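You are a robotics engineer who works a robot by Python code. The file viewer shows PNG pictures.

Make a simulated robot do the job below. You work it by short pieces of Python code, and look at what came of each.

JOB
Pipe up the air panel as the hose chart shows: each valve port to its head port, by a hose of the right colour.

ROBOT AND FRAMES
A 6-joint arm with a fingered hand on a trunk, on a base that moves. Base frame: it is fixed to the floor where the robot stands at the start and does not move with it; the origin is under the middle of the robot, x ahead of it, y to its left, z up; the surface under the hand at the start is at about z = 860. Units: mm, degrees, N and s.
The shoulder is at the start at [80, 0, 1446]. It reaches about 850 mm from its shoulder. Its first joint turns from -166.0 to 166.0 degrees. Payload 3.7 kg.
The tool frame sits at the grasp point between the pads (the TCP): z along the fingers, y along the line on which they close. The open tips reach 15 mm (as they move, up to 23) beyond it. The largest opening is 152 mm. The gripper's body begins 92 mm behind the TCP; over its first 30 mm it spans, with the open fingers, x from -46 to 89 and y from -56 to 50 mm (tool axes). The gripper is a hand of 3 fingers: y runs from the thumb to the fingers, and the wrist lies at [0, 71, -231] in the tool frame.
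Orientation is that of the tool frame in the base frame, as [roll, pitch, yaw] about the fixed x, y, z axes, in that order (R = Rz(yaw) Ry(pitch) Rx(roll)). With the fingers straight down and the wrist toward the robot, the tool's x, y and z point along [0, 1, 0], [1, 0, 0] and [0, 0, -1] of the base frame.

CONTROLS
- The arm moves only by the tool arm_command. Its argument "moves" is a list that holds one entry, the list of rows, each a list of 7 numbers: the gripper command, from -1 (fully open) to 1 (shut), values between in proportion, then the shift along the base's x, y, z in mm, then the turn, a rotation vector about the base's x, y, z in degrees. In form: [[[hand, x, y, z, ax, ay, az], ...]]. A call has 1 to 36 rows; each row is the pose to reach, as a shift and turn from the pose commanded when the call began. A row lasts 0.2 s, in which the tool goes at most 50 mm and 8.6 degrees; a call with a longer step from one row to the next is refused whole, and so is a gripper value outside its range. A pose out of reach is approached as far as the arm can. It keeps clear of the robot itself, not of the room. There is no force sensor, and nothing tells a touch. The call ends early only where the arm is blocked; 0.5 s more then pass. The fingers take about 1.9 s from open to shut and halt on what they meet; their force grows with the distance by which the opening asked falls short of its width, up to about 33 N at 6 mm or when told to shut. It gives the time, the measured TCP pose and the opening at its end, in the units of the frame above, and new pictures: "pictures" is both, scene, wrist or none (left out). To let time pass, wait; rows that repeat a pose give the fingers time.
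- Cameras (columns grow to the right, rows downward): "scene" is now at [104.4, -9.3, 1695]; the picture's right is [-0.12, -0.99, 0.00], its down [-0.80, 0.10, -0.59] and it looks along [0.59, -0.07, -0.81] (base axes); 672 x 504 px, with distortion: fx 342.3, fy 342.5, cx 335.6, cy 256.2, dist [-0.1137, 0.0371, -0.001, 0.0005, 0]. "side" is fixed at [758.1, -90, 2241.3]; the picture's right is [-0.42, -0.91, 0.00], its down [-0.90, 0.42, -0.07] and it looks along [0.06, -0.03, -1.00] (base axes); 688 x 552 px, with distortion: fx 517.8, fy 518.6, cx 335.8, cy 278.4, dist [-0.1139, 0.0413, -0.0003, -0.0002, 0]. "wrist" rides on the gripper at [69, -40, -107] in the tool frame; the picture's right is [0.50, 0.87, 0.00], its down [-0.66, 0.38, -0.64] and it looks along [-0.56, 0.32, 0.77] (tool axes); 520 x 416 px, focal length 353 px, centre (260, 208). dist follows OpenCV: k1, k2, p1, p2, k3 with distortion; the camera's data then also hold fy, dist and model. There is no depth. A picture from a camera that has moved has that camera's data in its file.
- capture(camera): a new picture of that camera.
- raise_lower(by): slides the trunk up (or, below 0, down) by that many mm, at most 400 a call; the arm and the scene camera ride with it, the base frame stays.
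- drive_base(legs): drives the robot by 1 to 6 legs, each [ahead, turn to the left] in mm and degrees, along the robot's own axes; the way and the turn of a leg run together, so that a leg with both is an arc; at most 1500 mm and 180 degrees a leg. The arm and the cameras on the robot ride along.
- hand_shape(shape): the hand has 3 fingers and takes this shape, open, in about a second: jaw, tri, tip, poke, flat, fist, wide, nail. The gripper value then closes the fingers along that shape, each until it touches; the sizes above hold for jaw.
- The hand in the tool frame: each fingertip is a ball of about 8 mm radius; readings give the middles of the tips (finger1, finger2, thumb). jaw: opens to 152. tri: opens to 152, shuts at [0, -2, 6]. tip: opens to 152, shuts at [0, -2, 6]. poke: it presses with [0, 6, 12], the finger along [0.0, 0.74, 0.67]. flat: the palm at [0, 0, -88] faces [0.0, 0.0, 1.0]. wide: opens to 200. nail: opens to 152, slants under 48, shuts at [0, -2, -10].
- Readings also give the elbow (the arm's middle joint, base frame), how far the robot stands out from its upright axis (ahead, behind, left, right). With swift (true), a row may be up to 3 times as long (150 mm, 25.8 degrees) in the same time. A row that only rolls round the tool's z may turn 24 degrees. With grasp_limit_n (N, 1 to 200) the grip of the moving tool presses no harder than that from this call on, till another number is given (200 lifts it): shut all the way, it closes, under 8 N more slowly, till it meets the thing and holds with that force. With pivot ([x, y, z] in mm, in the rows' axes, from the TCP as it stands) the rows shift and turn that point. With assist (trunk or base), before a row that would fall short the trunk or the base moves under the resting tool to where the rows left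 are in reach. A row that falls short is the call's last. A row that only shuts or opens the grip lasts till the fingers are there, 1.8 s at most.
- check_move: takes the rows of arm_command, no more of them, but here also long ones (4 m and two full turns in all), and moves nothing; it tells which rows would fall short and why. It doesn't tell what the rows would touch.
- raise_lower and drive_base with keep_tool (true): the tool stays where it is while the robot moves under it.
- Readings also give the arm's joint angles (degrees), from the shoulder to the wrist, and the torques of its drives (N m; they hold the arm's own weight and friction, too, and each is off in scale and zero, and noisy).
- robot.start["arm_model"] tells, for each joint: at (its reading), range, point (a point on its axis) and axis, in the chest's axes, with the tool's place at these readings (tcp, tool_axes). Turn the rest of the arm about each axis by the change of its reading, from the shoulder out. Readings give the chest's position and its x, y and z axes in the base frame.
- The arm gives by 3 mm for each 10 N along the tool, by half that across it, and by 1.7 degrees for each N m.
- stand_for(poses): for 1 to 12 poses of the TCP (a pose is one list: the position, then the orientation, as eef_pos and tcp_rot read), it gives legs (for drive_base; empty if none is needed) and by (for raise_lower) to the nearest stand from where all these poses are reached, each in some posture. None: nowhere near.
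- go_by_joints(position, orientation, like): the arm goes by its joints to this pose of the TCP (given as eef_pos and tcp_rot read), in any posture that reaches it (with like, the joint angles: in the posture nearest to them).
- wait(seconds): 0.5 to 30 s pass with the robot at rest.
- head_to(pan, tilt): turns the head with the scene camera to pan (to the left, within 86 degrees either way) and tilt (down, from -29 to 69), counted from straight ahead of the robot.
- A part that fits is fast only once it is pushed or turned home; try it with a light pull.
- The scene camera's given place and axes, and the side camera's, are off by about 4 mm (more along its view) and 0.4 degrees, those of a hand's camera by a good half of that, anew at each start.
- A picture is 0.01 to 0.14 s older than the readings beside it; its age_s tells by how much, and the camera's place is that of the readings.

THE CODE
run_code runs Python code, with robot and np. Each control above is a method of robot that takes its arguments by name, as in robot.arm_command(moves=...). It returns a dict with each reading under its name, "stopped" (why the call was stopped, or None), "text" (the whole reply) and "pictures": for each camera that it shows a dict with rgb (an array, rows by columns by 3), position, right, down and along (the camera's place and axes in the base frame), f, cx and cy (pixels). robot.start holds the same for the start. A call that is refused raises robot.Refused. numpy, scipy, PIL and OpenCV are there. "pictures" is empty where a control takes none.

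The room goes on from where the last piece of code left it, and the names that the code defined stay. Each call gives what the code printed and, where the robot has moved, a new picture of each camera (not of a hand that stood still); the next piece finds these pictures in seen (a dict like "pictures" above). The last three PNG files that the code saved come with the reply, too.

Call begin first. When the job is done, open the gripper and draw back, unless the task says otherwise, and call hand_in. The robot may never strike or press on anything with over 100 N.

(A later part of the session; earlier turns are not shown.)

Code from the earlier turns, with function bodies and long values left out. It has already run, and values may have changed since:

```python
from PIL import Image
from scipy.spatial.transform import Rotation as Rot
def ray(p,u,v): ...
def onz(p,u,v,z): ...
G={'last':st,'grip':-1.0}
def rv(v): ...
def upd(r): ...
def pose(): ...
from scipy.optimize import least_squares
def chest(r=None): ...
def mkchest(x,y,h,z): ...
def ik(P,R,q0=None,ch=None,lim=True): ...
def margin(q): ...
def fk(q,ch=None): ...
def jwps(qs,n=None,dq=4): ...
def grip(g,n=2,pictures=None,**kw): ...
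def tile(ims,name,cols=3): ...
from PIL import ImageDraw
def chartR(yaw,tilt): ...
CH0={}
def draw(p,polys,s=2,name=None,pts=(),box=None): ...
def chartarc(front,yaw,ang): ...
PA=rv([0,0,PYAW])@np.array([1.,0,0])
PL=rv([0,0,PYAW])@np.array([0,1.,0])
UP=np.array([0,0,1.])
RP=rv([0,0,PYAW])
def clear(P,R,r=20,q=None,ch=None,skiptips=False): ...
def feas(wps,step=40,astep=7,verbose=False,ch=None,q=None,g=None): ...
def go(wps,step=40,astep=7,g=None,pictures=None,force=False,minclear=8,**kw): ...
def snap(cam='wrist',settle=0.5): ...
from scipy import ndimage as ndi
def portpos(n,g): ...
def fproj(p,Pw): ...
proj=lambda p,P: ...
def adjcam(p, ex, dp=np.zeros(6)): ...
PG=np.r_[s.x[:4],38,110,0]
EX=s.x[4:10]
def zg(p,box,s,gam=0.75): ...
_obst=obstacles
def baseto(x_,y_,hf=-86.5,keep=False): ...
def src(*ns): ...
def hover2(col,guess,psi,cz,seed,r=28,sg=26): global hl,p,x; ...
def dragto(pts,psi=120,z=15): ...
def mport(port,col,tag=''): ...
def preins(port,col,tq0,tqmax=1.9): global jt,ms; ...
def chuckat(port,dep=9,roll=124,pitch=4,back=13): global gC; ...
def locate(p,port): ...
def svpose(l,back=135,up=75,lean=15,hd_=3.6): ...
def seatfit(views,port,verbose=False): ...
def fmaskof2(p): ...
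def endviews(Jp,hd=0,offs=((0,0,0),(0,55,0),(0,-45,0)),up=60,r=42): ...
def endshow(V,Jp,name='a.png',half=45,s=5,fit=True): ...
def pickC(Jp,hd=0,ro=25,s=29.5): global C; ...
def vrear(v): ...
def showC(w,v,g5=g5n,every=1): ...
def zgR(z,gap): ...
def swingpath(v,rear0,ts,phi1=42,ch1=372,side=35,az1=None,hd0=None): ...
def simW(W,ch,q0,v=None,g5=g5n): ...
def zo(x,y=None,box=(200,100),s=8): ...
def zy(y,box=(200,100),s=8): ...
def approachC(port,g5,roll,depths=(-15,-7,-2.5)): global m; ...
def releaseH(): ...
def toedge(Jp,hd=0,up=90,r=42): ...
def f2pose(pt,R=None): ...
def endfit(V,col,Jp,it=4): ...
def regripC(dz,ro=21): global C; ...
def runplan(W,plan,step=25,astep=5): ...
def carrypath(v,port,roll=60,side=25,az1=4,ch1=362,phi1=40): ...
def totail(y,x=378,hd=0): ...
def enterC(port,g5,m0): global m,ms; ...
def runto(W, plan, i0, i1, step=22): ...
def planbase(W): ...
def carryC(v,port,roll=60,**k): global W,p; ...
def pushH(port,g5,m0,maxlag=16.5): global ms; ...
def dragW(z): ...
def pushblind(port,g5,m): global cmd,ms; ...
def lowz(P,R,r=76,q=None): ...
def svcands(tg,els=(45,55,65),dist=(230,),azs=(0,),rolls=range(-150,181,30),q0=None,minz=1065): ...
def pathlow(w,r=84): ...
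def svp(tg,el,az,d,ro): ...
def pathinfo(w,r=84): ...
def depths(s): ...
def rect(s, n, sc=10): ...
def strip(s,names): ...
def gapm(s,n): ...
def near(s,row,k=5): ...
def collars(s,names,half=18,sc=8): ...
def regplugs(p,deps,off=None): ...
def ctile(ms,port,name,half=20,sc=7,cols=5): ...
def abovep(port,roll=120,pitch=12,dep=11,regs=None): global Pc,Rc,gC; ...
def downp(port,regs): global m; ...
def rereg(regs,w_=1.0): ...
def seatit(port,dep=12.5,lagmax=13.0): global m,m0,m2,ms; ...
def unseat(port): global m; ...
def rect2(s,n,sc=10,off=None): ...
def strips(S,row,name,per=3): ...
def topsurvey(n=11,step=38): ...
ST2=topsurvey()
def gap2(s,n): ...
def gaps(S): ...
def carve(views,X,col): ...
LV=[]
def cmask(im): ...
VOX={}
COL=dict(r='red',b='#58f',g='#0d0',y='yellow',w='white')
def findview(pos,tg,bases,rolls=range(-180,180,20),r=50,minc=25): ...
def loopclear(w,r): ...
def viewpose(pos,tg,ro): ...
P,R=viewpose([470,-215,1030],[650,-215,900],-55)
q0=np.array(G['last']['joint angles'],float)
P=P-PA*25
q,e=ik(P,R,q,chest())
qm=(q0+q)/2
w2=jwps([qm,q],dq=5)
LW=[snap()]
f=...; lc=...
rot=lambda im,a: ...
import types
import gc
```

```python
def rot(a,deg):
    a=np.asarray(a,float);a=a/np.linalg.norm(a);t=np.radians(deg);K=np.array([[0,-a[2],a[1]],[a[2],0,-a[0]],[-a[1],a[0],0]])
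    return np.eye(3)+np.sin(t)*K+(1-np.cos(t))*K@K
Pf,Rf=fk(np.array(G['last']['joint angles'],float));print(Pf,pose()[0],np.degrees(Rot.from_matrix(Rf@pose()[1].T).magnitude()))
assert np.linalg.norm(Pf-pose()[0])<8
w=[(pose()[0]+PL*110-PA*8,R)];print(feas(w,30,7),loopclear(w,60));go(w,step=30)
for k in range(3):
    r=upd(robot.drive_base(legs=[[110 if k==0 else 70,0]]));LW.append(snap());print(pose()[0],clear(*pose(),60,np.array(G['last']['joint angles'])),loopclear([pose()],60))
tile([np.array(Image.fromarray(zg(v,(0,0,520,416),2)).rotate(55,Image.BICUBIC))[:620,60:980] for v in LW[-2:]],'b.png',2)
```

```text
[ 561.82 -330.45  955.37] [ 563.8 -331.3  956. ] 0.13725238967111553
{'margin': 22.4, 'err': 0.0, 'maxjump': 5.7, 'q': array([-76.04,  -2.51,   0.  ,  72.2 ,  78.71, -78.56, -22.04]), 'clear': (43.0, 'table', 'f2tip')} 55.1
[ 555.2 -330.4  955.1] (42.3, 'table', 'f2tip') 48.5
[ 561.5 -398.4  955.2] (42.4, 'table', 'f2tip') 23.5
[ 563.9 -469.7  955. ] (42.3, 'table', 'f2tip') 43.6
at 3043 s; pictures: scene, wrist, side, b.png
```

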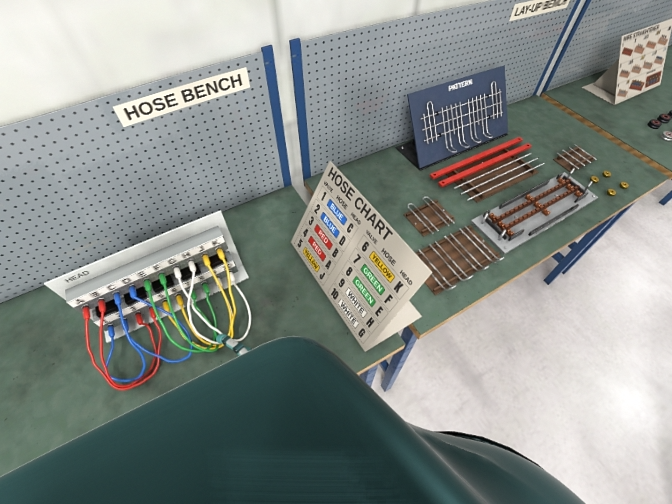

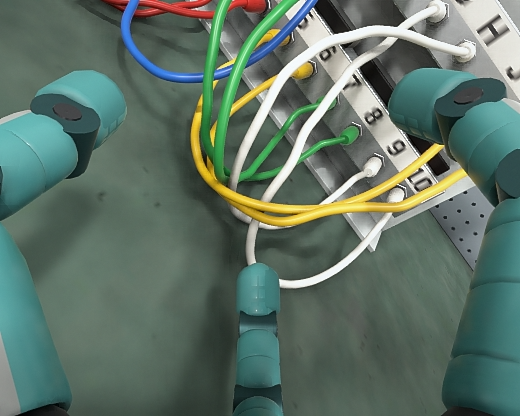

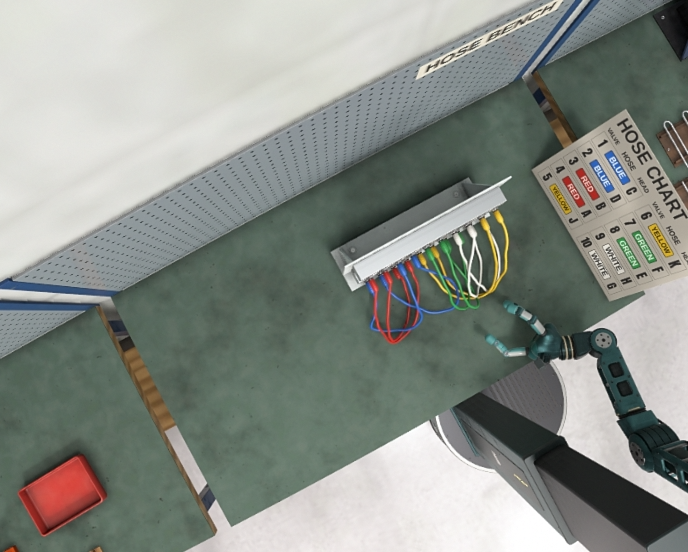

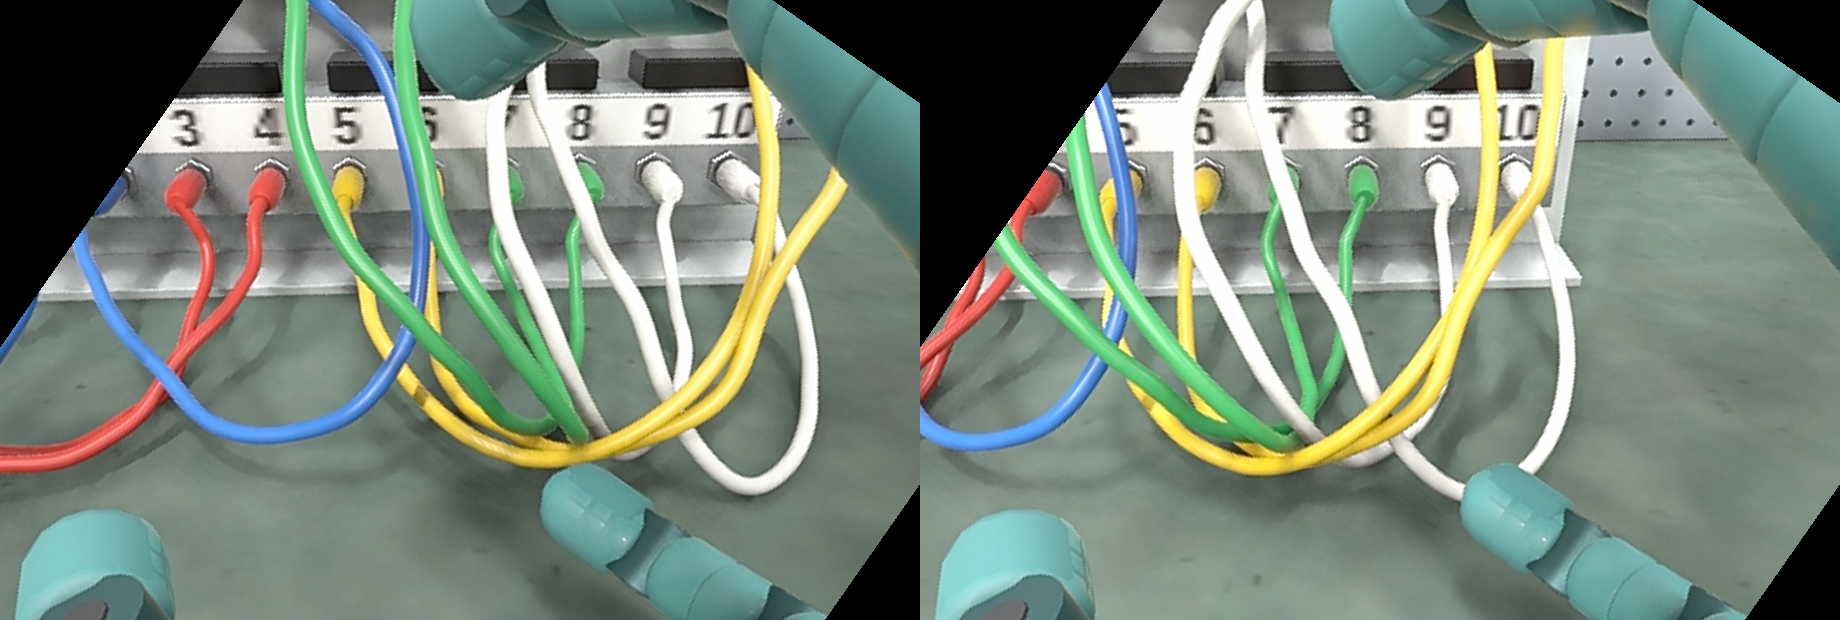

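```python
gx,gy,gz=np.meshgrid(np.arange(590,770,2.),np.arange(-570,-130,2.),np.arange(860,960,2.),indexing='ij');X=np.c_[gx.ravel(),gy.ravel(),gz.ravel()]
groups=[LV,ST2[::2],LW];res={k:np.ones(len(X)) for k in 'rbgyw'}
for gi,views in enumerate(groups):
    acc={k:np.zeros(len(X)) for k in 'rbgyw'};cnt=np.zeros(len(X))
    for v in views:
        cw=adjcam(v,EX,np.r_[G['off'],0,0,0]);uv=fproj(cw,X).round().astype(int);ok=(uv[:,0]>0)&(uv[:,0]<519)&(uv[:,1]>0)&(uv[:,1]<415);uv[~ok]=0
        fing=np.zeros((416,520),bool)
        if gi<2: fing[:,:78]=1;fing[:,440:]=1;fing[290:,228:290]=1
        else: fing[65:,:80]=1;fing[65:185,:130]=1;fing[65:,440:]=1;fing[65:150,388:]=1;fing[260:,230:285]=1
        ok&=~fing[uv[:,1],uv[:,0]];cnt+=ok
        M=cmask(v['rgb']);anyc=ndi.binary_dilation(sum(M.values())>0,iterations=1)
        for k in M: acc[k]+=ok*(ndi.binary_dilation(M[k],iterations=1)[uv[:,1],uv[:,0]]*0.4+anyc[uv[:,1],uv[:,0]]*0.6)
    for k in acc: res[k]=np.minimum(res[k],acc[k]/np.maximum(cnt,1))
VX={k:X[res[k]>0.85] for k in res}
I=Image.new('RGB',(1900,760),(30,30,30));d_=ImageDraw.Draw(I)
for z in range(860,960,10): d_.line([(0,(960-z)*3.5),(1900,(960-z)*3.5)],fill=(70,70,70));d_.text((0,(960-z)*3.5),str(z))
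for y in range(-150,-600,-50): d_.text((100+(-130-y)*4,360),str(y))
for x in range(600,780,20): d_.line([(0,380+(770-x)*2),(1900,380+(770-x)*2)],fill=(70,70,70));d_.text((0,380+(770-x)*2),str(x))
for k,V in VX.items():
    for x,y,z in V:
        for u,v in ((100+(-130-y)*4,(960-z)*3.5),(100+(-130-y)*4,380+(770-x)*2)): d_.ellipse([u-2,v-2,u+2,v+2],fill=COL[k])
    print(k,len(V),V[:,2].min(),V[:,0].min(),[ (x0,float(np.percentile(V[(V[:,0]>=x0)&(V[:,0]<x0+20),2],5))) for x0 in range(610,720,20) if ((V[:,0]>=x0)&(V[:,0]<x0+20)).sum()>3])
I.save('c.png')
```

```text
r 4457 860.0 618.0 [(610, 882.0), (630, 872.0), (650, 862.0), (670, 860.0), (690, 860.0), (710, 866.0)]
b 2691 870.0 634.0 [(630, 878.0), (650, 878.0), (670, 876.0), (690, 890.0), (710, 902.0)]
g 1443 860.0 612.0 [(610, 900.0), (630, 896.4), (650, 870.0), (670, 862.0), (690, 861.5), (710, 864.0)]
y 3944 860.0 628.0 [(610, 888.0), (630, 874.0), (650, 870.0), (670, 870.0), (690, 880.0), (710, 884.0)]
w 1418 860.0 632.0 [(630, 860.0), (650, 860.0), (670, 860.0), (690, 864.0), (710, 878.0)]
at 3043 s; pictures: c.png
```

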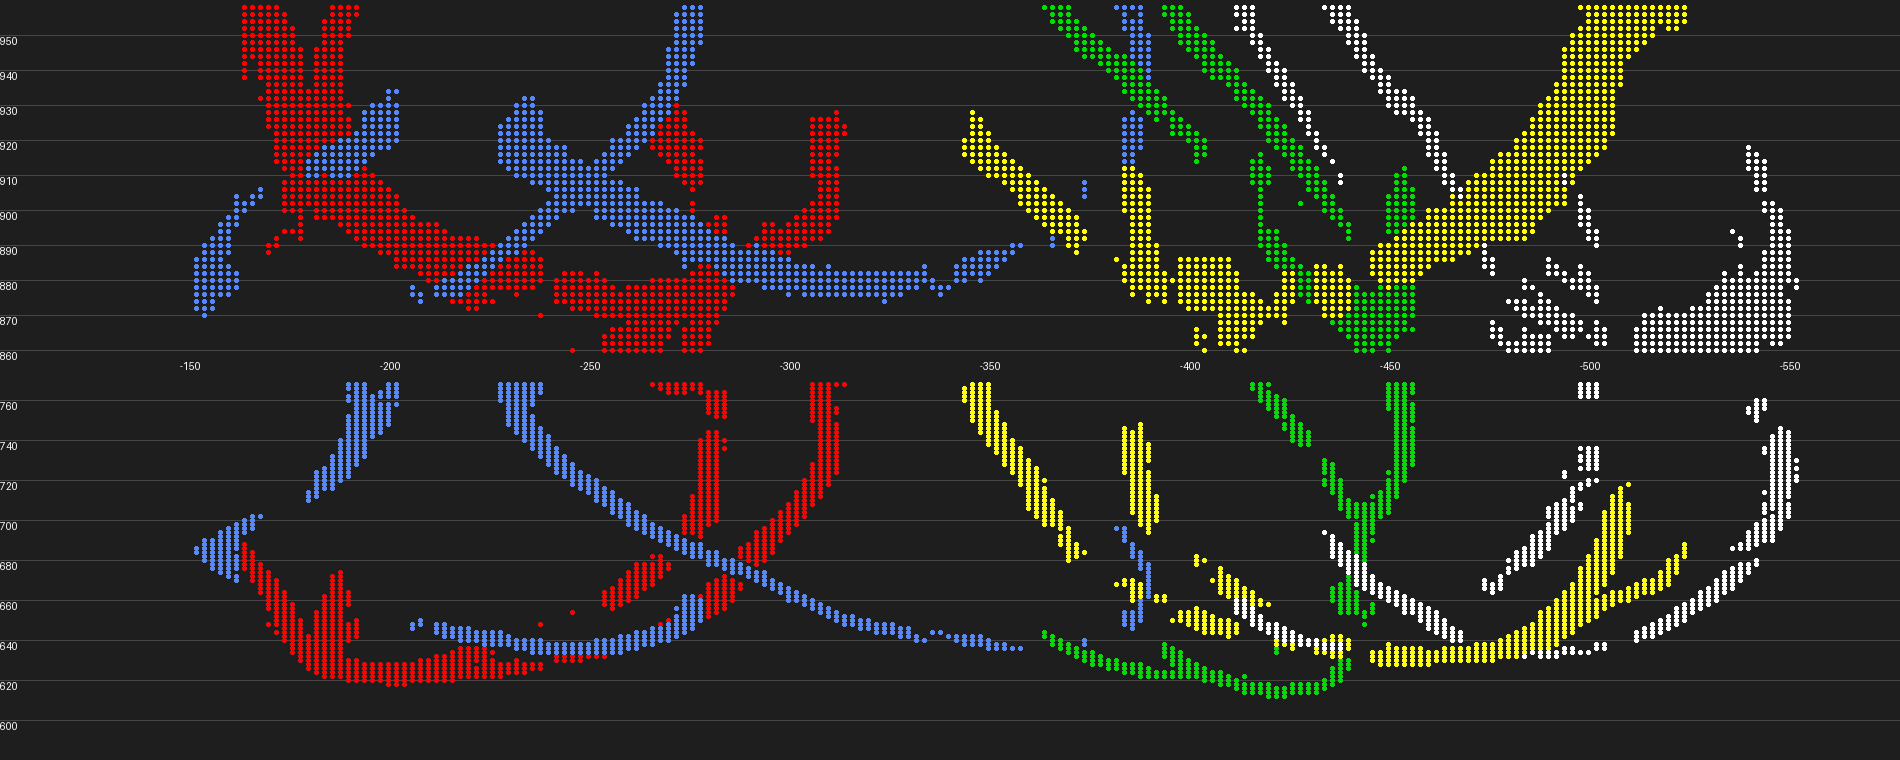

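```python
w=[(pose()[0]-PA*15+UP*60,R),(pose()[0]-PA*5+UP*170,R)];print(feas(w,30,7),loopclear(w,60));go(w,step=30)
sd_=snap('side');sc_=snap('scene',0);s0=robot.start['pictures']['side']
tile([zg(s0,(330,190,590,420),3),zg(sd_,(500,90,688,320),3)],'a.png',2)
print({k:proj(s0,v[None])[0].round(1) for k,v in CH0.items()})
Image.fromarray(zg(sc_,(270,140,470,380),4)).save('b.png')
```

```text
{'margin': 27.2, 'err': 0.0, 'maxjump': 7.3, 'q': array([-75.96,  -8.03,   0.  , 115.67,  74.05, -87.79,  15.08]), 'clear': (62.2, 'table', 'f2tip')} 75.9
{'TL': array([386.4, 333.2]), 'TR': array([554.5, 249.2]), 'BL': array([402.5, 380.4]), 'BR': array([539.8, 310.6])}
at 3045 s; pictures: scene, wrist, side, a.png, b.png
```

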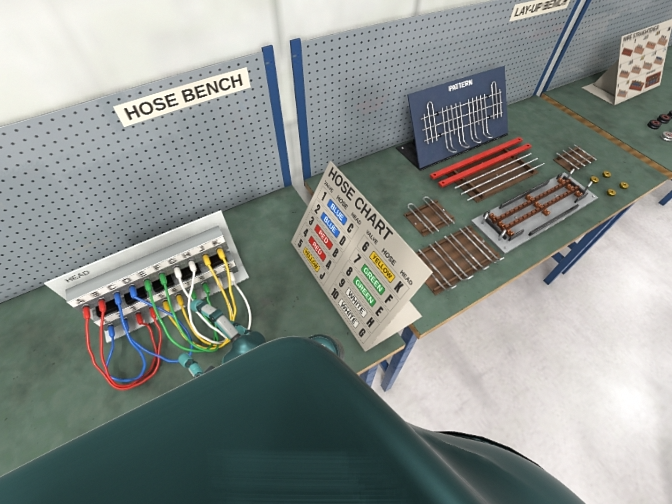

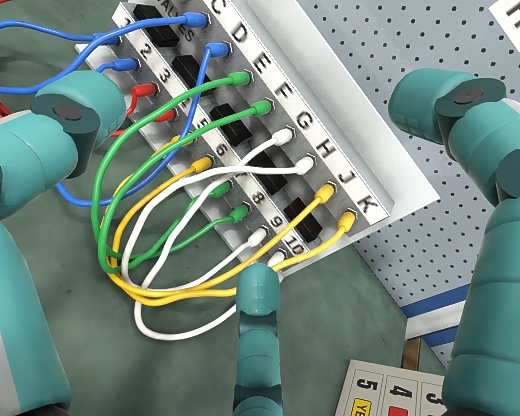

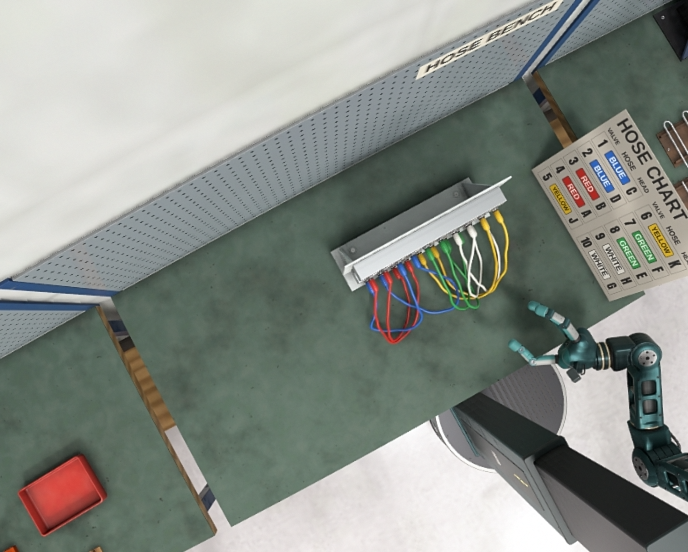

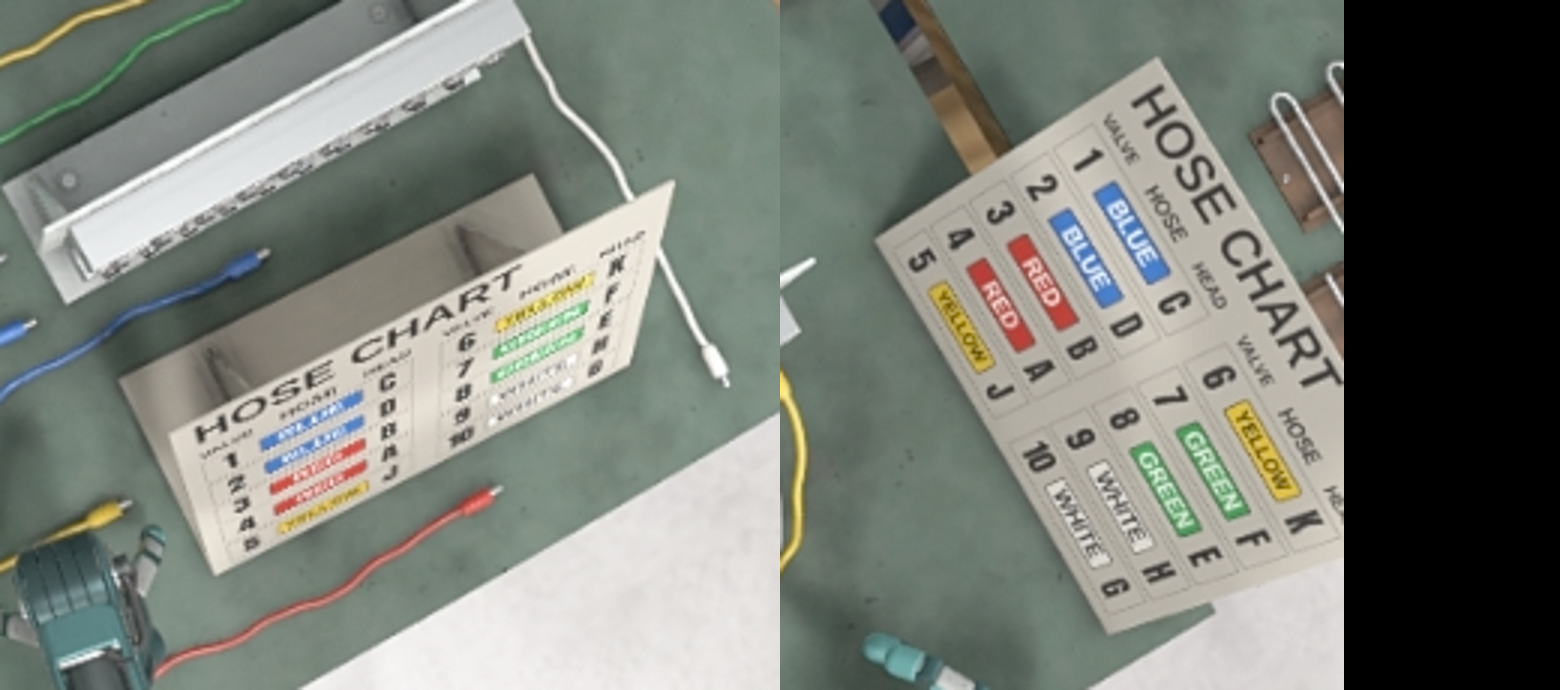

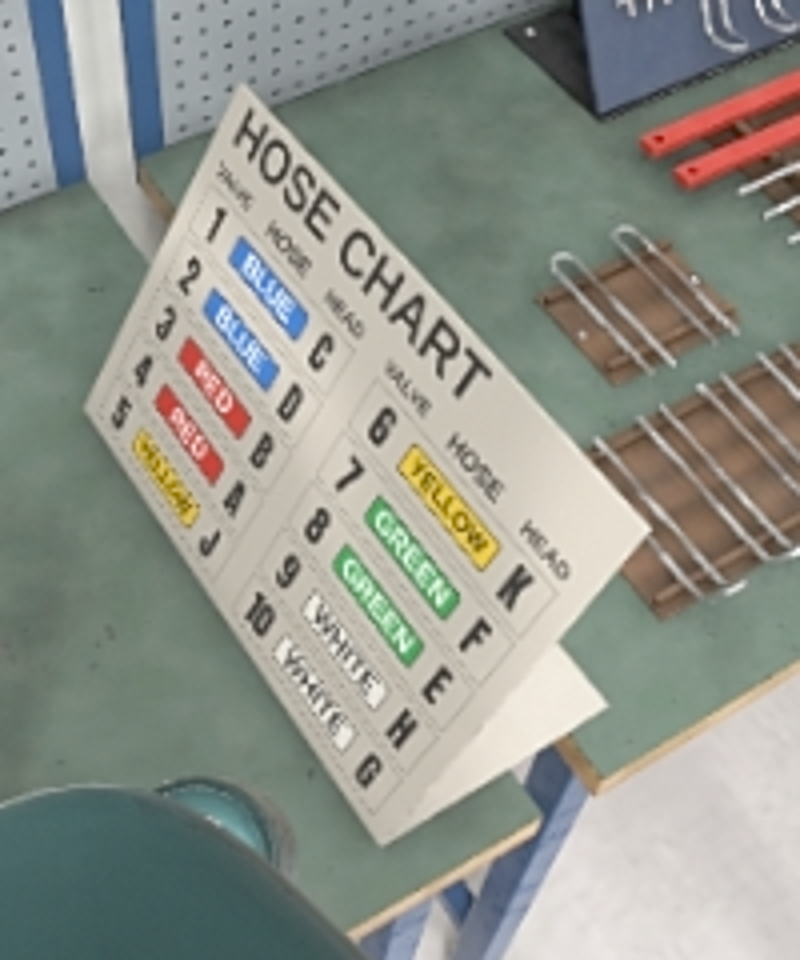

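```python
for nm,(u,v) in dict(rearL=(369.7,316.7),rearR=(507.3,247.7),sL=(399.7,306),sR=(483,265.3),BL=(402.3,381.5),BR=(540,311)).items(): print(nm,onz(s0,u,v,863).round(1))
print({k:(v['position'].round(),v['along'].round(2)) for k,v in robot.start['pictures'].items()})
tile([zg(s0,(360,280,440,350),10),zg(s0,(450,235,530,305),10)],'a.png',2)
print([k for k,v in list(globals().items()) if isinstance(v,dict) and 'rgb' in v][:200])
```

```text
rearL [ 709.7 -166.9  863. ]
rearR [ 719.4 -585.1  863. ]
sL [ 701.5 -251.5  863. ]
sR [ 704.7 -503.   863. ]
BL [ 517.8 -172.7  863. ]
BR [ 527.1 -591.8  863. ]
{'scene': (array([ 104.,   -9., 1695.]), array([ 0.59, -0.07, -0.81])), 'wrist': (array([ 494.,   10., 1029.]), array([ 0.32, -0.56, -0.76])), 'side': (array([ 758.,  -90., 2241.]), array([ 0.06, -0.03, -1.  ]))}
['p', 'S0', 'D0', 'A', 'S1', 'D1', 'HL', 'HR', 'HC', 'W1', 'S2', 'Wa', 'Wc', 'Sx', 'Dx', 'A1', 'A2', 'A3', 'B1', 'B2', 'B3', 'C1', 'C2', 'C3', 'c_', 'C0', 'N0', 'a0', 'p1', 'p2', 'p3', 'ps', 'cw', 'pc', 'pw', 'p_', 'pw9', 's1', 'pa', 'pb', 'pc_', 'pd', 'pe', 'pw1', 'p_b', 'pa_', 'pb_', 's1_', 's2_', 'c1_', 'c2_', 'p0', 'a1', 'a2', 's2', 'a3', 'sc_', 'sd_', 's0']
at 3045 s; pictures: a.png
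```

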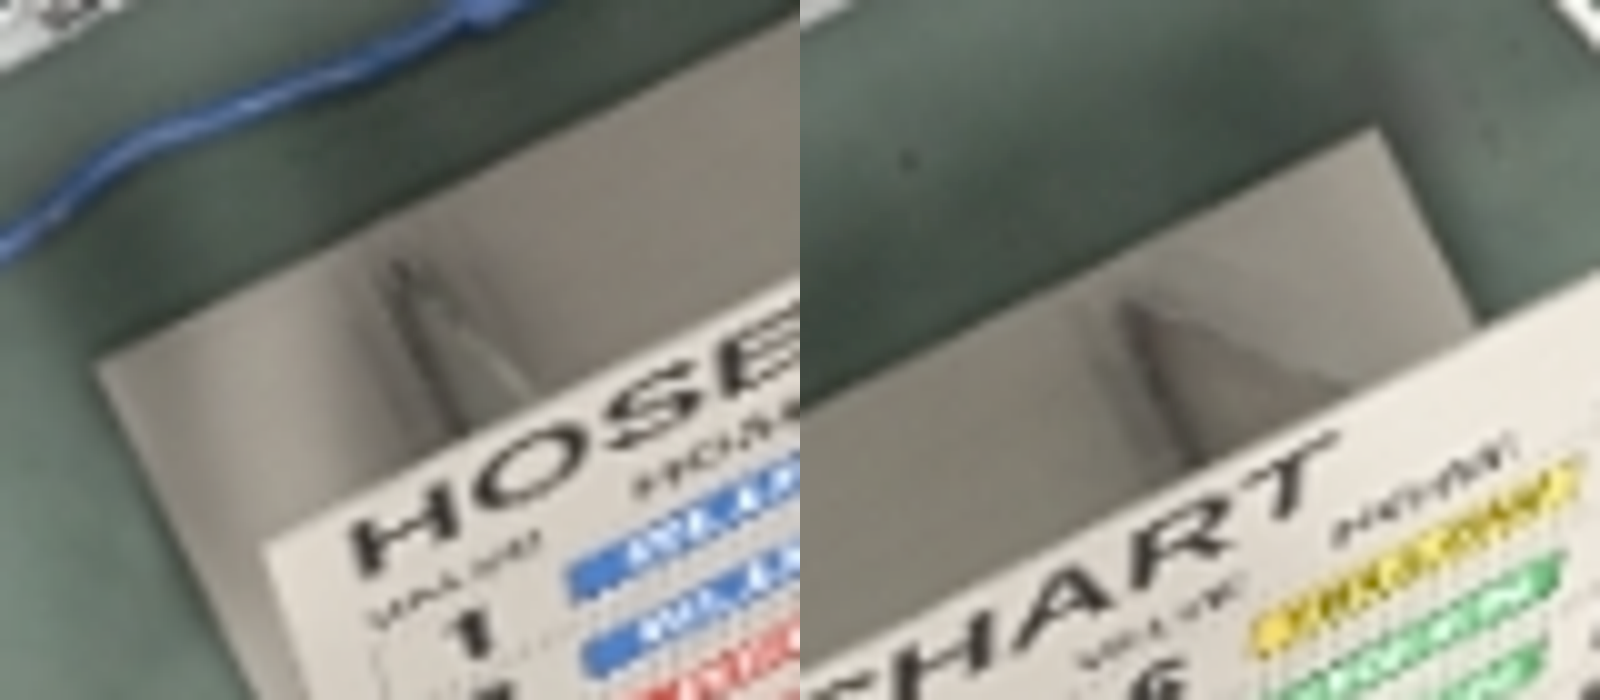

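```python
import linecache
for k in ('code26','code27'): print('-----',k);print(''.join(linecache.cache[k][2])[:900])
# chart model in its own frame: origin at the middle of the front-bottom edge
CM=dict(BL=[0,209.6,862],BR=[0,-209.6,862],TL=[151.5,210,1115],TR=[151.5,-210,1115],RL=[192,209.2,863],RR=[192,-209.2,863])
def chartpts(x,y,yaw): return {k:rv([0,0,yaw])@np.array(v,float)+[x,y,0] for k,v in CM.items()}
def chartfit(obs,x0):
    f=lambda v:np.concatenate([proj(c,chartpts(*v)[k][None])[0]-np.array(uv) for c,k,uv in obs])
    s=least_squares(f,np.array(x0,float));return s.x,s.fun.round(1)
z0=lambda x,y:(330+x/3-.5,190+y/3-.5);z1=lambda x,y:(500+(x-780)/3-.5,90+y/3-.5);z2=lambda x,y:(270+x/4-.5,140+y/4-.5)
HOME,r_=chartfit([(s0,'TL',z0(170,431)),(s0,'TR',z0(675,180)),(s0,'BL',z0(218,575)),(s0,'BR',z0(630,364)),(s0,'RL',z0(119,380)),(s0,'RR',z0(532,174))],[520,-380,1]);print(HOME,r_)
PK,r_=chartfit([(sd_,'BL',z1(876,239)),(sd_,'BR',z1(1109,633)),(sd_,'TL',z1(1159,57))],[680,-740,-86]);print(PK,r_)
PK2,r_=chartfit([(sc_,'BL',z2(85,408)),(sc_,'BR',z2(386,846)),(sc_,'TL',z2(242,82)),(sc_,'TR',z2(651,529)),(sc_,'RR',z2(609,706))],[680,-740,-86]);print(PK2,r_)
```

```text
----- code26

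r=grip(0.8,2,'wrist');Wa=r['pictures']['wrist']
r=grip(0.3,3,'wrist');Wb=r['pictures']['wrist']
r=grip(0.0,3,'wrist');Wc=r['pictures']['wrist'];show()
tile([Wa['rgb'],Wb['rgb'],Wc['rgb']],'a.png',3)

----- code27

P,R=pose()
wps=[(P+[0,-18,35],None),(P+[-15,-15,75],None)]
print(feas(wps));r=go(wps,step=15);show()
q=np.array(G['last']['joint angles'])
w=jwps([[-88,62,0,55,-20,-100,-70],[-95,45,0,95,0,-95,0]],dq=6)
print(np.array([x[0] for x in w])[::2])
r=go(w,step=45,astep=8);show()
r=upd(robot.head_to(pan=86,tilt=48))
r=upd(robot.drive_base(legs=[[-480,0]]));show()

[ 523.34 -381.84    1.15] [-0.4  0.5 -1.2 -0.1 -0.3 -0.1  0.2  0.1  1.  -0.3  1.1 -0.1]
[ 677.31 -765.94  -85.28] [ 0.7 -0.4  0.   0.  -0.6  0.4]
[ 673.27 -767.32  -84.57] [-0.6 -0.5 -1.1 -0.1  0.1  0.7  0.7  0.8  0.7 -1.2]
at 3045 s; pictures: none, as the robot has not moved
```

```python
o,d=ray(s0,504.5,274);pt=o+d*(-505-o[1])/d[1];print('gusset edge point',pt)
for nm,(u,v) in dict(jig1=(657,135),jig1b=(673,167),jig2=(674,192),benchR=(644,294)).items(): print(nm,onz(sd_,u,v,865).round())
for nm,(u,v) in dict(j1=(535,298),j2=(615,383),j3=(590,455),j4=(665,617),nb=(598,790),bc=(540,820)).items(): print(nm,onz(sc_,*z2(u,v),862).round())
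AV=np.vstack(list(VX.values())+[V[V[:,2]>955] for V in VOX.values()])
sl=(703-pt[0])/(pt[2]-863);print('slope',sl)
def interf(dx,dy,yaw):
    Q=(AV-[HOME[0]+dx,HOME[1]+dy,0])@rv([0,0,yaw]);o=[]
    for gy_ in (126,-126):
        k=np.abs(Q[:,1]-gy_)<3;pen=(179.5-sl*(Q[k,2]-863))-Q[k,0];o.append(round(float(pen.max())) if k.any() else -99)
    o.append(round(float((0.6*(Q[:,2]-862)+4-Q[:,0]).max())));return o
for dx,dy in ((0,0),(-32,0),(-28,-15),(-22,-24),(-18,-28),(-12,-31),(-25,-30),(-22,24),(-28,15),(-12,31)): print(dx,dy,round(np.hypot(dx,dy)),interf(dx,dy,2.5))
```

```text
gusset edge point [ 667.66 -505.    988.06]
jig1 [  825. -1131.   865.]
jig1b [  723. -1130.   865.]
jig2 [  658. -1098.   865.]
benchR [ 442. -882.  865.]
j1 [  822. -1132.   862.]
j2 [  716. -1141.   862.]
j3 [  665. -1082.   862.]
j4 [  521. -1051.   862.]
nb [ 433. -934.  862.]
bc [ 433. -888.  862.]
slope 0.28256097715639444
0 0 0 [63, 74, -41]
-32 0 32 [32, 42, -73]
-28 -15 32 [31, 41, -70]
-22 -24 33 [30, 39, -64]
-18 -28 33 [30, 37, -60]
-12 -31 33 [33, 41, -55]
-25 -30 39 [20, 28, -67]
-22 24 33 [48, 47, -62]
-28 15 32 [41, 44, -68]
-12 31 33 [58, 59, -52]
at 3045 s; pictures: none, as the robot has not moved
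```

```python
PKm=np.array([676.,-766.5,-85]);TG=np.array([HOME[0]-23,HOME[1]-24,2.5])
def cw_(fr,s,z): return np.array([fr[0],fr[1],0])+rv([0,0,fr[2]])@np.array([s,0,z])
def runseq(seq,b,cz,q):
    ch=mkchest(*b,cz)
    for P_,R_ in seq:
        q,e=ik(P_,R_,q,ch);print('  ',np.round(P_),q.round(),round(e,1),round(margin(q)))
    return q
y_=PKm[2]
seqA=[(cw_(PKm,150,1215),chartR(y_,5)),(cw_(PKm,150,1170),chartR(y_,8)),(cw_(PKm,144,1122),chartR(y_,10)),(cw_(PKm,123,1085),chartR(y_,10)),(cw_(PKm,53,1136),chartR(y_,2)),(cw_(PKm,20,1165),chartR(y_,2)),
 (np.array([620,-785,1165.]),chartR(-58,2)),(np.array([555,-785,1165.]),chartR(-30,2)),(np.array([490,-780,1165.]),chartR(-10,2)),(np.array([425,-775,1165.]),chartR(3.5,2))]
for bx in (105,):
    q=runseq(seqA,(bx,-790,-86.5),1475,np.array([-86.5,62.8,0,30.4,-30.4,-90.6,-95.8]))
    SD=np.array([412.,-406,3.5]);print('set down')
    runseq([(cw_(SD,-10,1165),chartR(3.5,2))]+[(chartarc([SD[0],SD[1],856],3.5,a),chartR(3.5,10-a*.27)) for a in (26.5,13,0)]+[(cw_(SD,150,1170),chartR(3.5,8))],(bx-23,-420,-86.5),1475,q)
```

```text
[ 689. -916. 1215.] [ -87.   65.    0.   51.  -37. -109. -109.] 0.0 6
   [ 689. -916. 1170.] [ -86.   62.    0.   48.  -33. -105. -106.] 0.0 10
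   [ 689. -910. 1122.] [ -85.   60.    0.   43.  -30.  -99. -102.] 0.0 16
   [ 687. -889. 1085.] [-88.  59.   0.  38. -30. -94. -97.] 0.0 21
   [ 681. -819. 1136.] [ -98.   60.    0.   44.  -39. -105.  -94.] 0.0 10
   [ 678. -786. 1165.] [-101.   63.    0.   44.  -40. -109.  -94.] 0.0 6
   [ 620. -785. 1165.] [-103.   46.    0.   83.  -39. -111. -126.] 0.0 4
   [ 555. -785. 1165.] [-103.   34.    0.  108.  -29. -111. -152.] 0.0 4
   [ 490. -780. 1165.] [-104.   26.    0.  126.  -18. -115. -166.] 6.2 0
   [ 425. -775. 1165.] [-106.   20.    0.  141.  -12. -115. -172.] 44.8 0
set down
   [ 402. -407. 1165.] [-106.   19.    0.  141.  -12. -115. -172.] 45.1 0
   [ 422. -405. 1123.] [-105.   15.    0.  133.   -9. -111. -172.] 0.0 0
   [ 484. -402. 1113.] [-102.   23.    0.  116.   -7. -106. -172.] 0.3 0
   [ 540. -398. 1090.] [-100.   31.    0.   96.   -5.  -97. -172.] 0.6 0
   [ 562. -397. 1170.] [ -99.   40.    0.   98.   -5. -106. -172.] 5.5 0
at 3045 s; pictures: none, as the robot has not moved
```

```python
SD=np.array([412.,-406,3.5])
seqS=[(cw_(SD,-5,1160),chartR(3.5,2))]+[(chartarc([SD[0],SD[1],856],3.5,a),chartR(3.5,10-a*.27)) for a in (26.5,13,0)]+[(cw_(SD,150,1160),chartR(3.5,10))]
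def seqm(seq,b,cz,q=np.array([-108,35,0,100,-10,-105,-160.])):
    ch=mkchest(*b,cz);m_=99;we=0;qs=[]
    for P_,R_ in seq:
        q,e=ik(P_,R_,q,ch);m_=min(m_,margin(q));we=max(we,e);qs.append(q)
    return round(float(m_),1),round(float(we),1),np.round(qs[0]).tolist()
for bx in (-60,-20,20,60):
    for by in (-500,-550,-600):
        print(bx,by,seqm(seqS,(bx,by,-86.5),1475))
```

```text
-60 -500 (5.2, 12.9, [-110.0, 37.0, 0.0, 101.0, -12.0, -101.0, -167.0])
-60 -550 (0.0, 25.3, [-115.0, 40.0, 0.0, 95.0, -15.0, -99.0, -162.0])
-60 -600 (7.5, 45.3, [-121.0, 43.0, 0.0, 87.0, -18.0, -96.0, -157.0])
-20 -500 (5.5, 0.0, [-112.0, 32.0, 0.0, 111.0, -14.0, -107.0, -167.0])
-20 -550 (10.1, 0.0, [-118.0, 35.0, 0.0, 105.0, -17.0, -104.0, -162.0])
-20 -600 (3.7, 12.6, [-123.0, 39.0, 0.0, 97.0, -20.0, -102.0, -157.0])
20 -500 (3.6, 0.0, [-114.0, 28.0, 0.0, 119.0, -16.0, -111.0, -166.0])
20 -550 (5.7, 0.0, [-121.0, 31.0, 0.0, 113.0, -20.0, -109.0, -161.0])
20 -600 (1.3, 0.0, [-127.0, 35.0, 0.0, 105.0, -23.0, -107.0, -156.0])
60 -500 (0.0, 5.5, [-118.0, 24.0, 0.0, 128.0, -19.0, -115.0, -166.0])
60 -550 (1.1, 0.0, [-125.0, 27.0, 0.0, 121.0, -23.0, -114.0, -161.0])
60 -600 (0.0, 20.8, [-128.0, 31.0, 0.0, 113.0, -25.0, -111.0, -156.0])
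at 3045 s; pictures: none, as the robot has not moved
```

```python
seqP=[(cw_(PKm,148,1160),chartR(y_,9)),(cw_(PKm,144,1122),chartR(y_,10)),(cw_(PKm,123,1085),chartR(y_,10)),(cw_(PKm,53,1136),chartR(y_,2)),(cw_(PKm,25,1155),chartR(y_,2)),
 (np.array([620,-785,1158.]),chartR(-58,2)),(np.array([555,-785,1160.]),chartR(-30,2)),(np.array([490,-780,1160.]),chartR(-10,2)),(np.array([430,-778,1160.]),chartR(3.5,2))]
for bx in (30,50,70):
    for by in (-800,-850,-900):
        for cz in (1478,1450): print(bx,by,cz,seqm(seqP[:7],(bx,by,-86.5),cz,np.array([-86.5,62.8,0,30.4,-30.4,-90.6,-95.8])),seqm(seqP[6:],(bx,by,-86.5),cz)[:2])
```

```text
30 -800 1478 (0.0, 541.1, [-86.0, 82.0, 0.0, 2.0, -29.0, -80.0, -91.0]) (0.0, 3.4)
30 -800 1450 (0.0, 560.0, [-86.0, 85.0, 0.0, 2.0, -29.0, -83.0, -92.0]) (0.0, 11.9)
30 -850 1478 (0.0, 574.8, [-91.0, 82.0, 0.0, 2.0, -29.0, -83.0, -87.0]) (3.8, 0.0)
30 -850 1450 (0.0, 579.3, [-91.0, 85.0, 0.0, 2.0, -29.0, -85.0, -88.0]) (0.0, 0.3)
30 -900 1478 (0.0, 75.3, [-95.0, 82.0, 0.0, 2.0, -29.0, -85.0, -83.0]) (6.8, 0.0)
30 -900 1450 (0.0, 527.2, [-95.0, 85.0, 0.0, 2.0, -29.0, -87.0, -84.0]) (2.1, 0.0)
50 -800 1478 (0.0, 505.8, [-86.0, 82.0, 0.0, 2.0, -30.0, -81.0, -91.0]) (0.0, 2.8)
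50 -800 1450 (0.0, 483.3, [-86.0, 84.0, 0.0, 2.0, -30.0, -83.0, -92.0]) (0.0, 25.9)
50 -850 1478 (0.0, 517.6, [-91.0, 82.0, 0.0, 2.0, -30.0, -83.0, -87.0]) (2.6, 0.0)
50 -850 1450 (0.0, 523.6, [-91.0, 84.0, 0.0, 2.0, -30.0, -86.0, -88.0]) (0.0, 14.6)
50 -900 1478 (0.0, 564.2, [-95.0, 82.0, 0.0, 2.0, -29.0, -86.0, -83.0]) (4.4, 0.0)
50 -900 1450 (0.0, 567.0, [-95.0, 85.0, 0.0, 2.0, -29.0, -88.0, -84.0]) (0.0, 2.2)
70 -800 1478 (0.0, 460.9, [-86.0, 82.0, 0.0, 2.0, -31.0, -82.0, -91.0]) (0.0, 6.1)
70 -800 1450 (5.5, 16.0, [-86.0, 81.0, 0.0, 10.0, -31.0, -88.0, -95.0]) (0.0, 41.4)
70 -850 1478 (0.0, 498.0, [-91.0, 82.0, 0.0, 2.0, -31.0, -84.0, -87.0]) (0.3, 0.0)
70 -850 1450 (0.0, 484.9, [-91.0, 81.0, 0.0, 10.0, -31.0, -90.0, -91.0]) (0.0, 29.3)
70 -900 1478 (0.0, 521.6, [-96.0, 82.0, 0.0, 2.0, -30.0, -86.0, -83.0]) (2.1, 0.0)
70 -900 1450 (0.0, 531.7, [-96.0, 81.0, 0.0, 10.0, -30.0, -92.0, -86.0]) (0.0, 15.8)
at 3045 s; pictures: none, as the robot has not moved
```

```python
G['chartpose']=PKm.copy()
def obstacles():
    O=_obst();O['headfit']=((portpos('E',PG)+portpos('F',PG))/2+PA*6,RP,np.array([6,181,9.]));O.pop('chart',None)
    if G.get('chartpose') is not None:
        c=G['chartpose'];O['chart']=(cw_(c,76,988),rv([0,0,c[2]])@rv([0,30.9,0]),np.array([4,212,150.]))
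    return O
q0=np.array(G['last']['joint angles'],float);qt=np.array([-87,58,0,68,-35,-110,-105.]);print(fk(qt)[0])
grip(0,2)
for qm in ([-80,20,0,112,20,-95,-40],[-82,25,0,110,25,-90,-30]):
    w2=jwps([qm,qt],dq=5);print(feas(w2,45,8),loopclear(w2,46),np.array([x[0] for x in w2])[::3].round().tolist())
```

```text
[ 751.28 -634.6  1212.14]
{'margin': 5.0, 'err': 0.0, 'maxjump': 5.0, 'q': array([ -87.  ,   58.  ,    0.  ,   68.01,  -35.  , -110.01, -105.  ]), 'clear': (93.9, 'headblk', 'thtip')} 94.9 [[575.0, -472.0, 1130.0], [621.0, -485.0, 1148.0], [662.0, -499.0, 1169.0], [699.0, -518.0, 1194.0], [733.0, -537.0, 1188.0], [757.0, -558.0, 1174.0], [766.0, -585.0, 1173.0], [762.0, -615.0, 1190.0]]
{'margin': 5.0, 'err': 0.0, 'maxjump': 5.0, 'q': array([ -87.  ,   58.  ,    0.  ,   68.01,  -35.  , -110.01, -105.  ]), 'clear': (89.4, 'plate', 'thtip')} 102.1 [[581.0, -473.0, 1134.0], [641.0, -485.0, 1167.0], [696.0, -496.0, 1212.0], [743.0, -508.0, 1266.0], [770.0, -520.0, 1237.0], [785.0, -541.0, 1213.0], [786.0, -569.0, 1197.0], [775.0, -601.0, 1196.0], [751.0, -635.0, 1212.0]]
at 3047 s; pictures: scene, wrist, side
```

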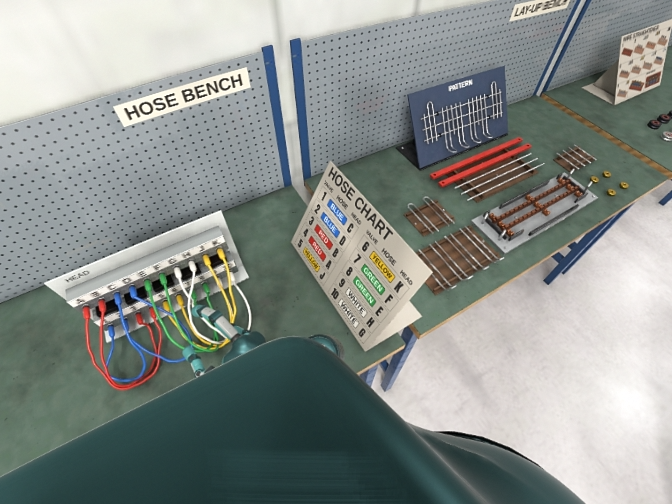

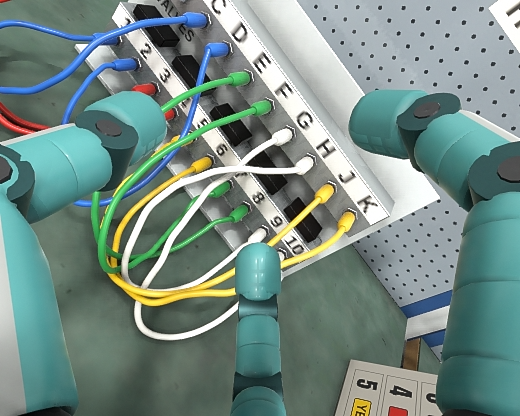

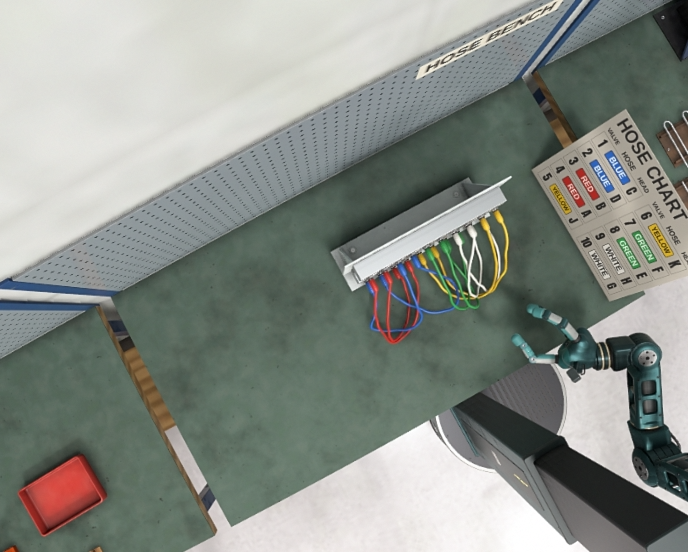

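```python
w2=jwps([[-82,25,0,110,25,-90,-30],qt],dq=5);go(w2,step=45,astep=8,minclear=30)
baseto(106,-792)
print(G['last']['chest position'],pose()[0],clear(*pose(),46,np.array(G['last']['joint angles'])))
d=1477-G['last']['chest position'][2]
if d>3: upd(robot.raise_lower(by=float(d)))
w=[(cw_(PKm,150,1215),chartR(y_,5)),(cw_(PKm,150,1175),chartR(y_,8))];print(feas(w,20,5));go(w,step=20,astep=5,minclear=20)
p=snap();cw=adjcam(p,EX,np.r_[G['off'],0,0,0]);c=chartpts(*PKm)
_=draw(cw,[np.linspace(c['TL'],c['TR'],20)[4:16]],2,'a.png',pts=[(c['TL']+c['TR'])/2])
```

```text
base [106.1, -793.1, -86.8]
[104.8, -794.1, 1472.0] [ 696.2 -909.4 1210.6] (78.7, 'chart', 'f1tip')
{'margin': 5.2, 'err': 0.0, 'maxjump': 6.5, 'q': array([ -86.06,   62.65,    0.  ,   48.47,  -33.08, -104.95, -106.05]), 'clear': (50.3, 'chart', 'f1tip')}
at 3062 s; pictures: scene, wrist, side, a.png
```

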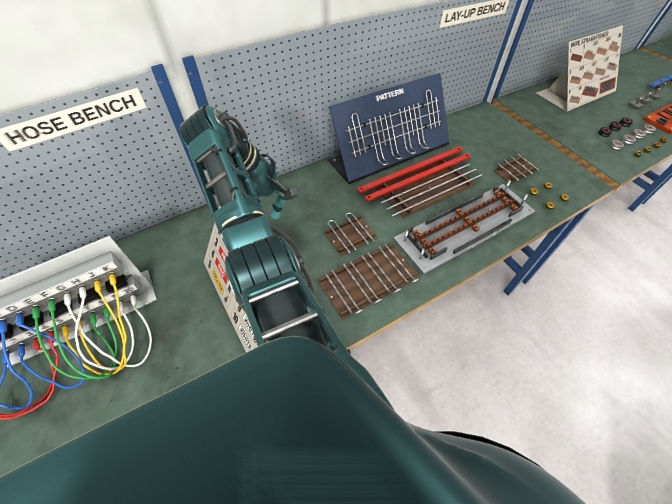

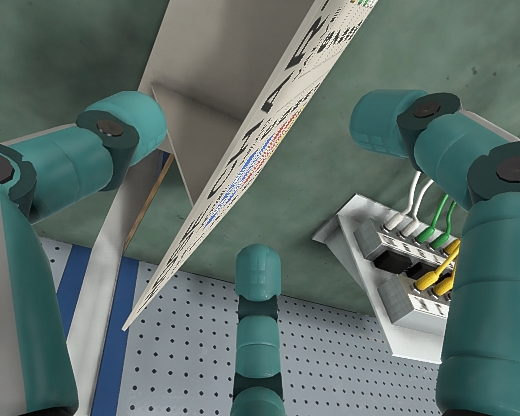

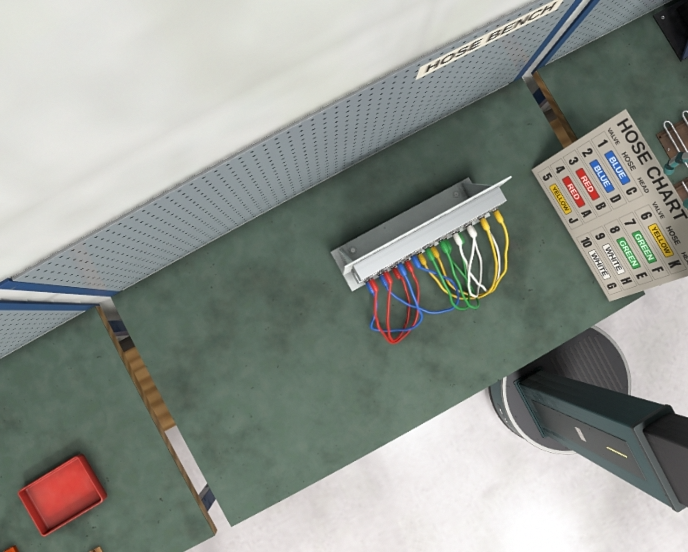

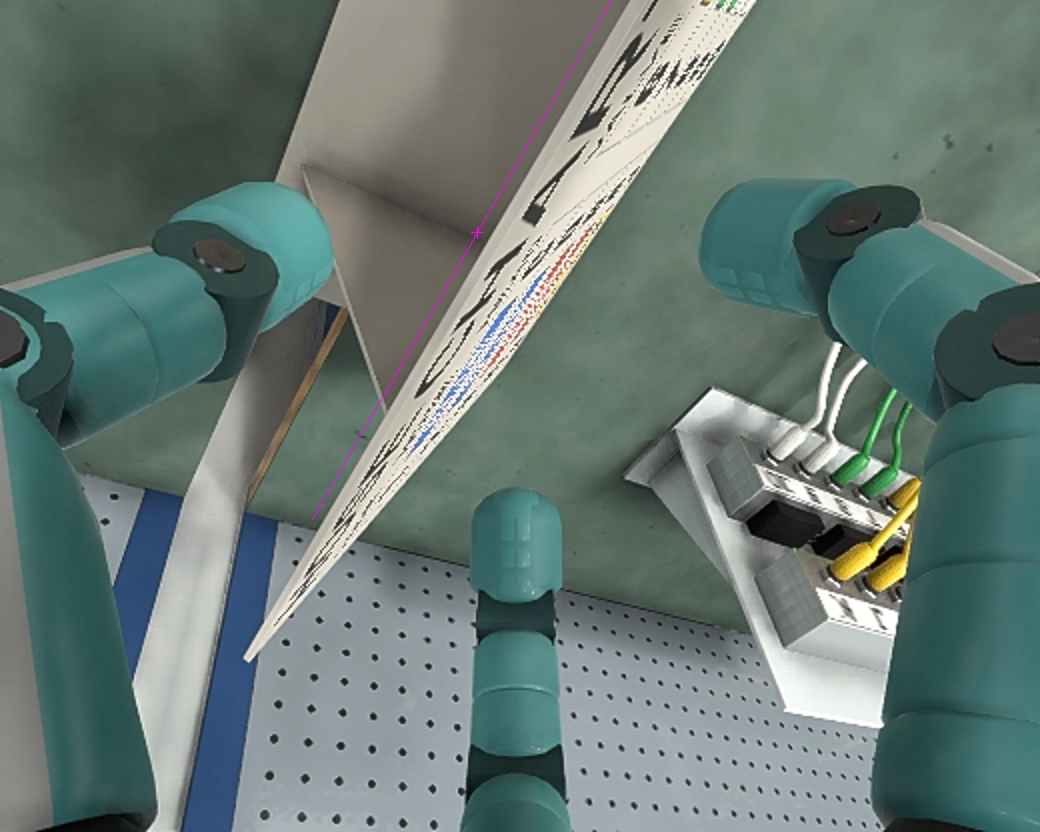

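```python
def edgefit(v):
    c=chartpts(*v);uv=proj(cw,np.array([c['TL'],c['TL']*.3+c['TR']*.7]));d=uv[1]-uv[0];n=np.array([-d[1],d[0]])/np.linalg.norm(d)
    return np.r_[uv[0]-[124,329.5],(np.array([316,0])-uv[0])@n,(np.array([230,147])-uv[0])@n,(v-PKm)/[4,4,1]]
s=least_squares(edgefit,PKm);print(s.x,s.fun.round(1));PKm=s.x.copy();y_=PKm[2];G['chartpose']=PKm.copy()
w=[(cw_(PKm,146,1122),chartR(y_,10)),(cw_(PKm,126,1085),chartR(y_,10))];print(feas(w,15,5))
go(w,step=12,minclear=5);Wa=snap();t_free=G['last']['joint torques']
grip(1,3,grasp_limit_n=8);print(G['last']['fingertips'],G['last']['joint torques'],t_free);Wb=snap()
tile([Wa['rgb'],Wb['rgb']],'a.png',2)
```

```text
[ 683.79 -761.25  -84.49] [ 0.2 -0.8  0.2 -0.1  1.9  1.3  0.5]
{'margin': 11.6, 'err': 0.0, 'maxjump': 4.9, 'q': array([-88.15,  63.55,   0.  ,  27.09, -29.94, -88.58, -93.73]), 'clear': (14.3, 'chart', 'f1tip')}
[[7.6, 4.1, 6.3], [-5.6, 4.9, 6.8], [-0.4, -13.1, 7.1]] [0.46, 16.52, 1.3, 2.58, -0.62, 0.4, 0.17] [-0.78, 17.4, 1.59, 3.47, -0.33, 0.28, 0.17]
at 3068 s; pictures: scene, wrist, side, a.png
```

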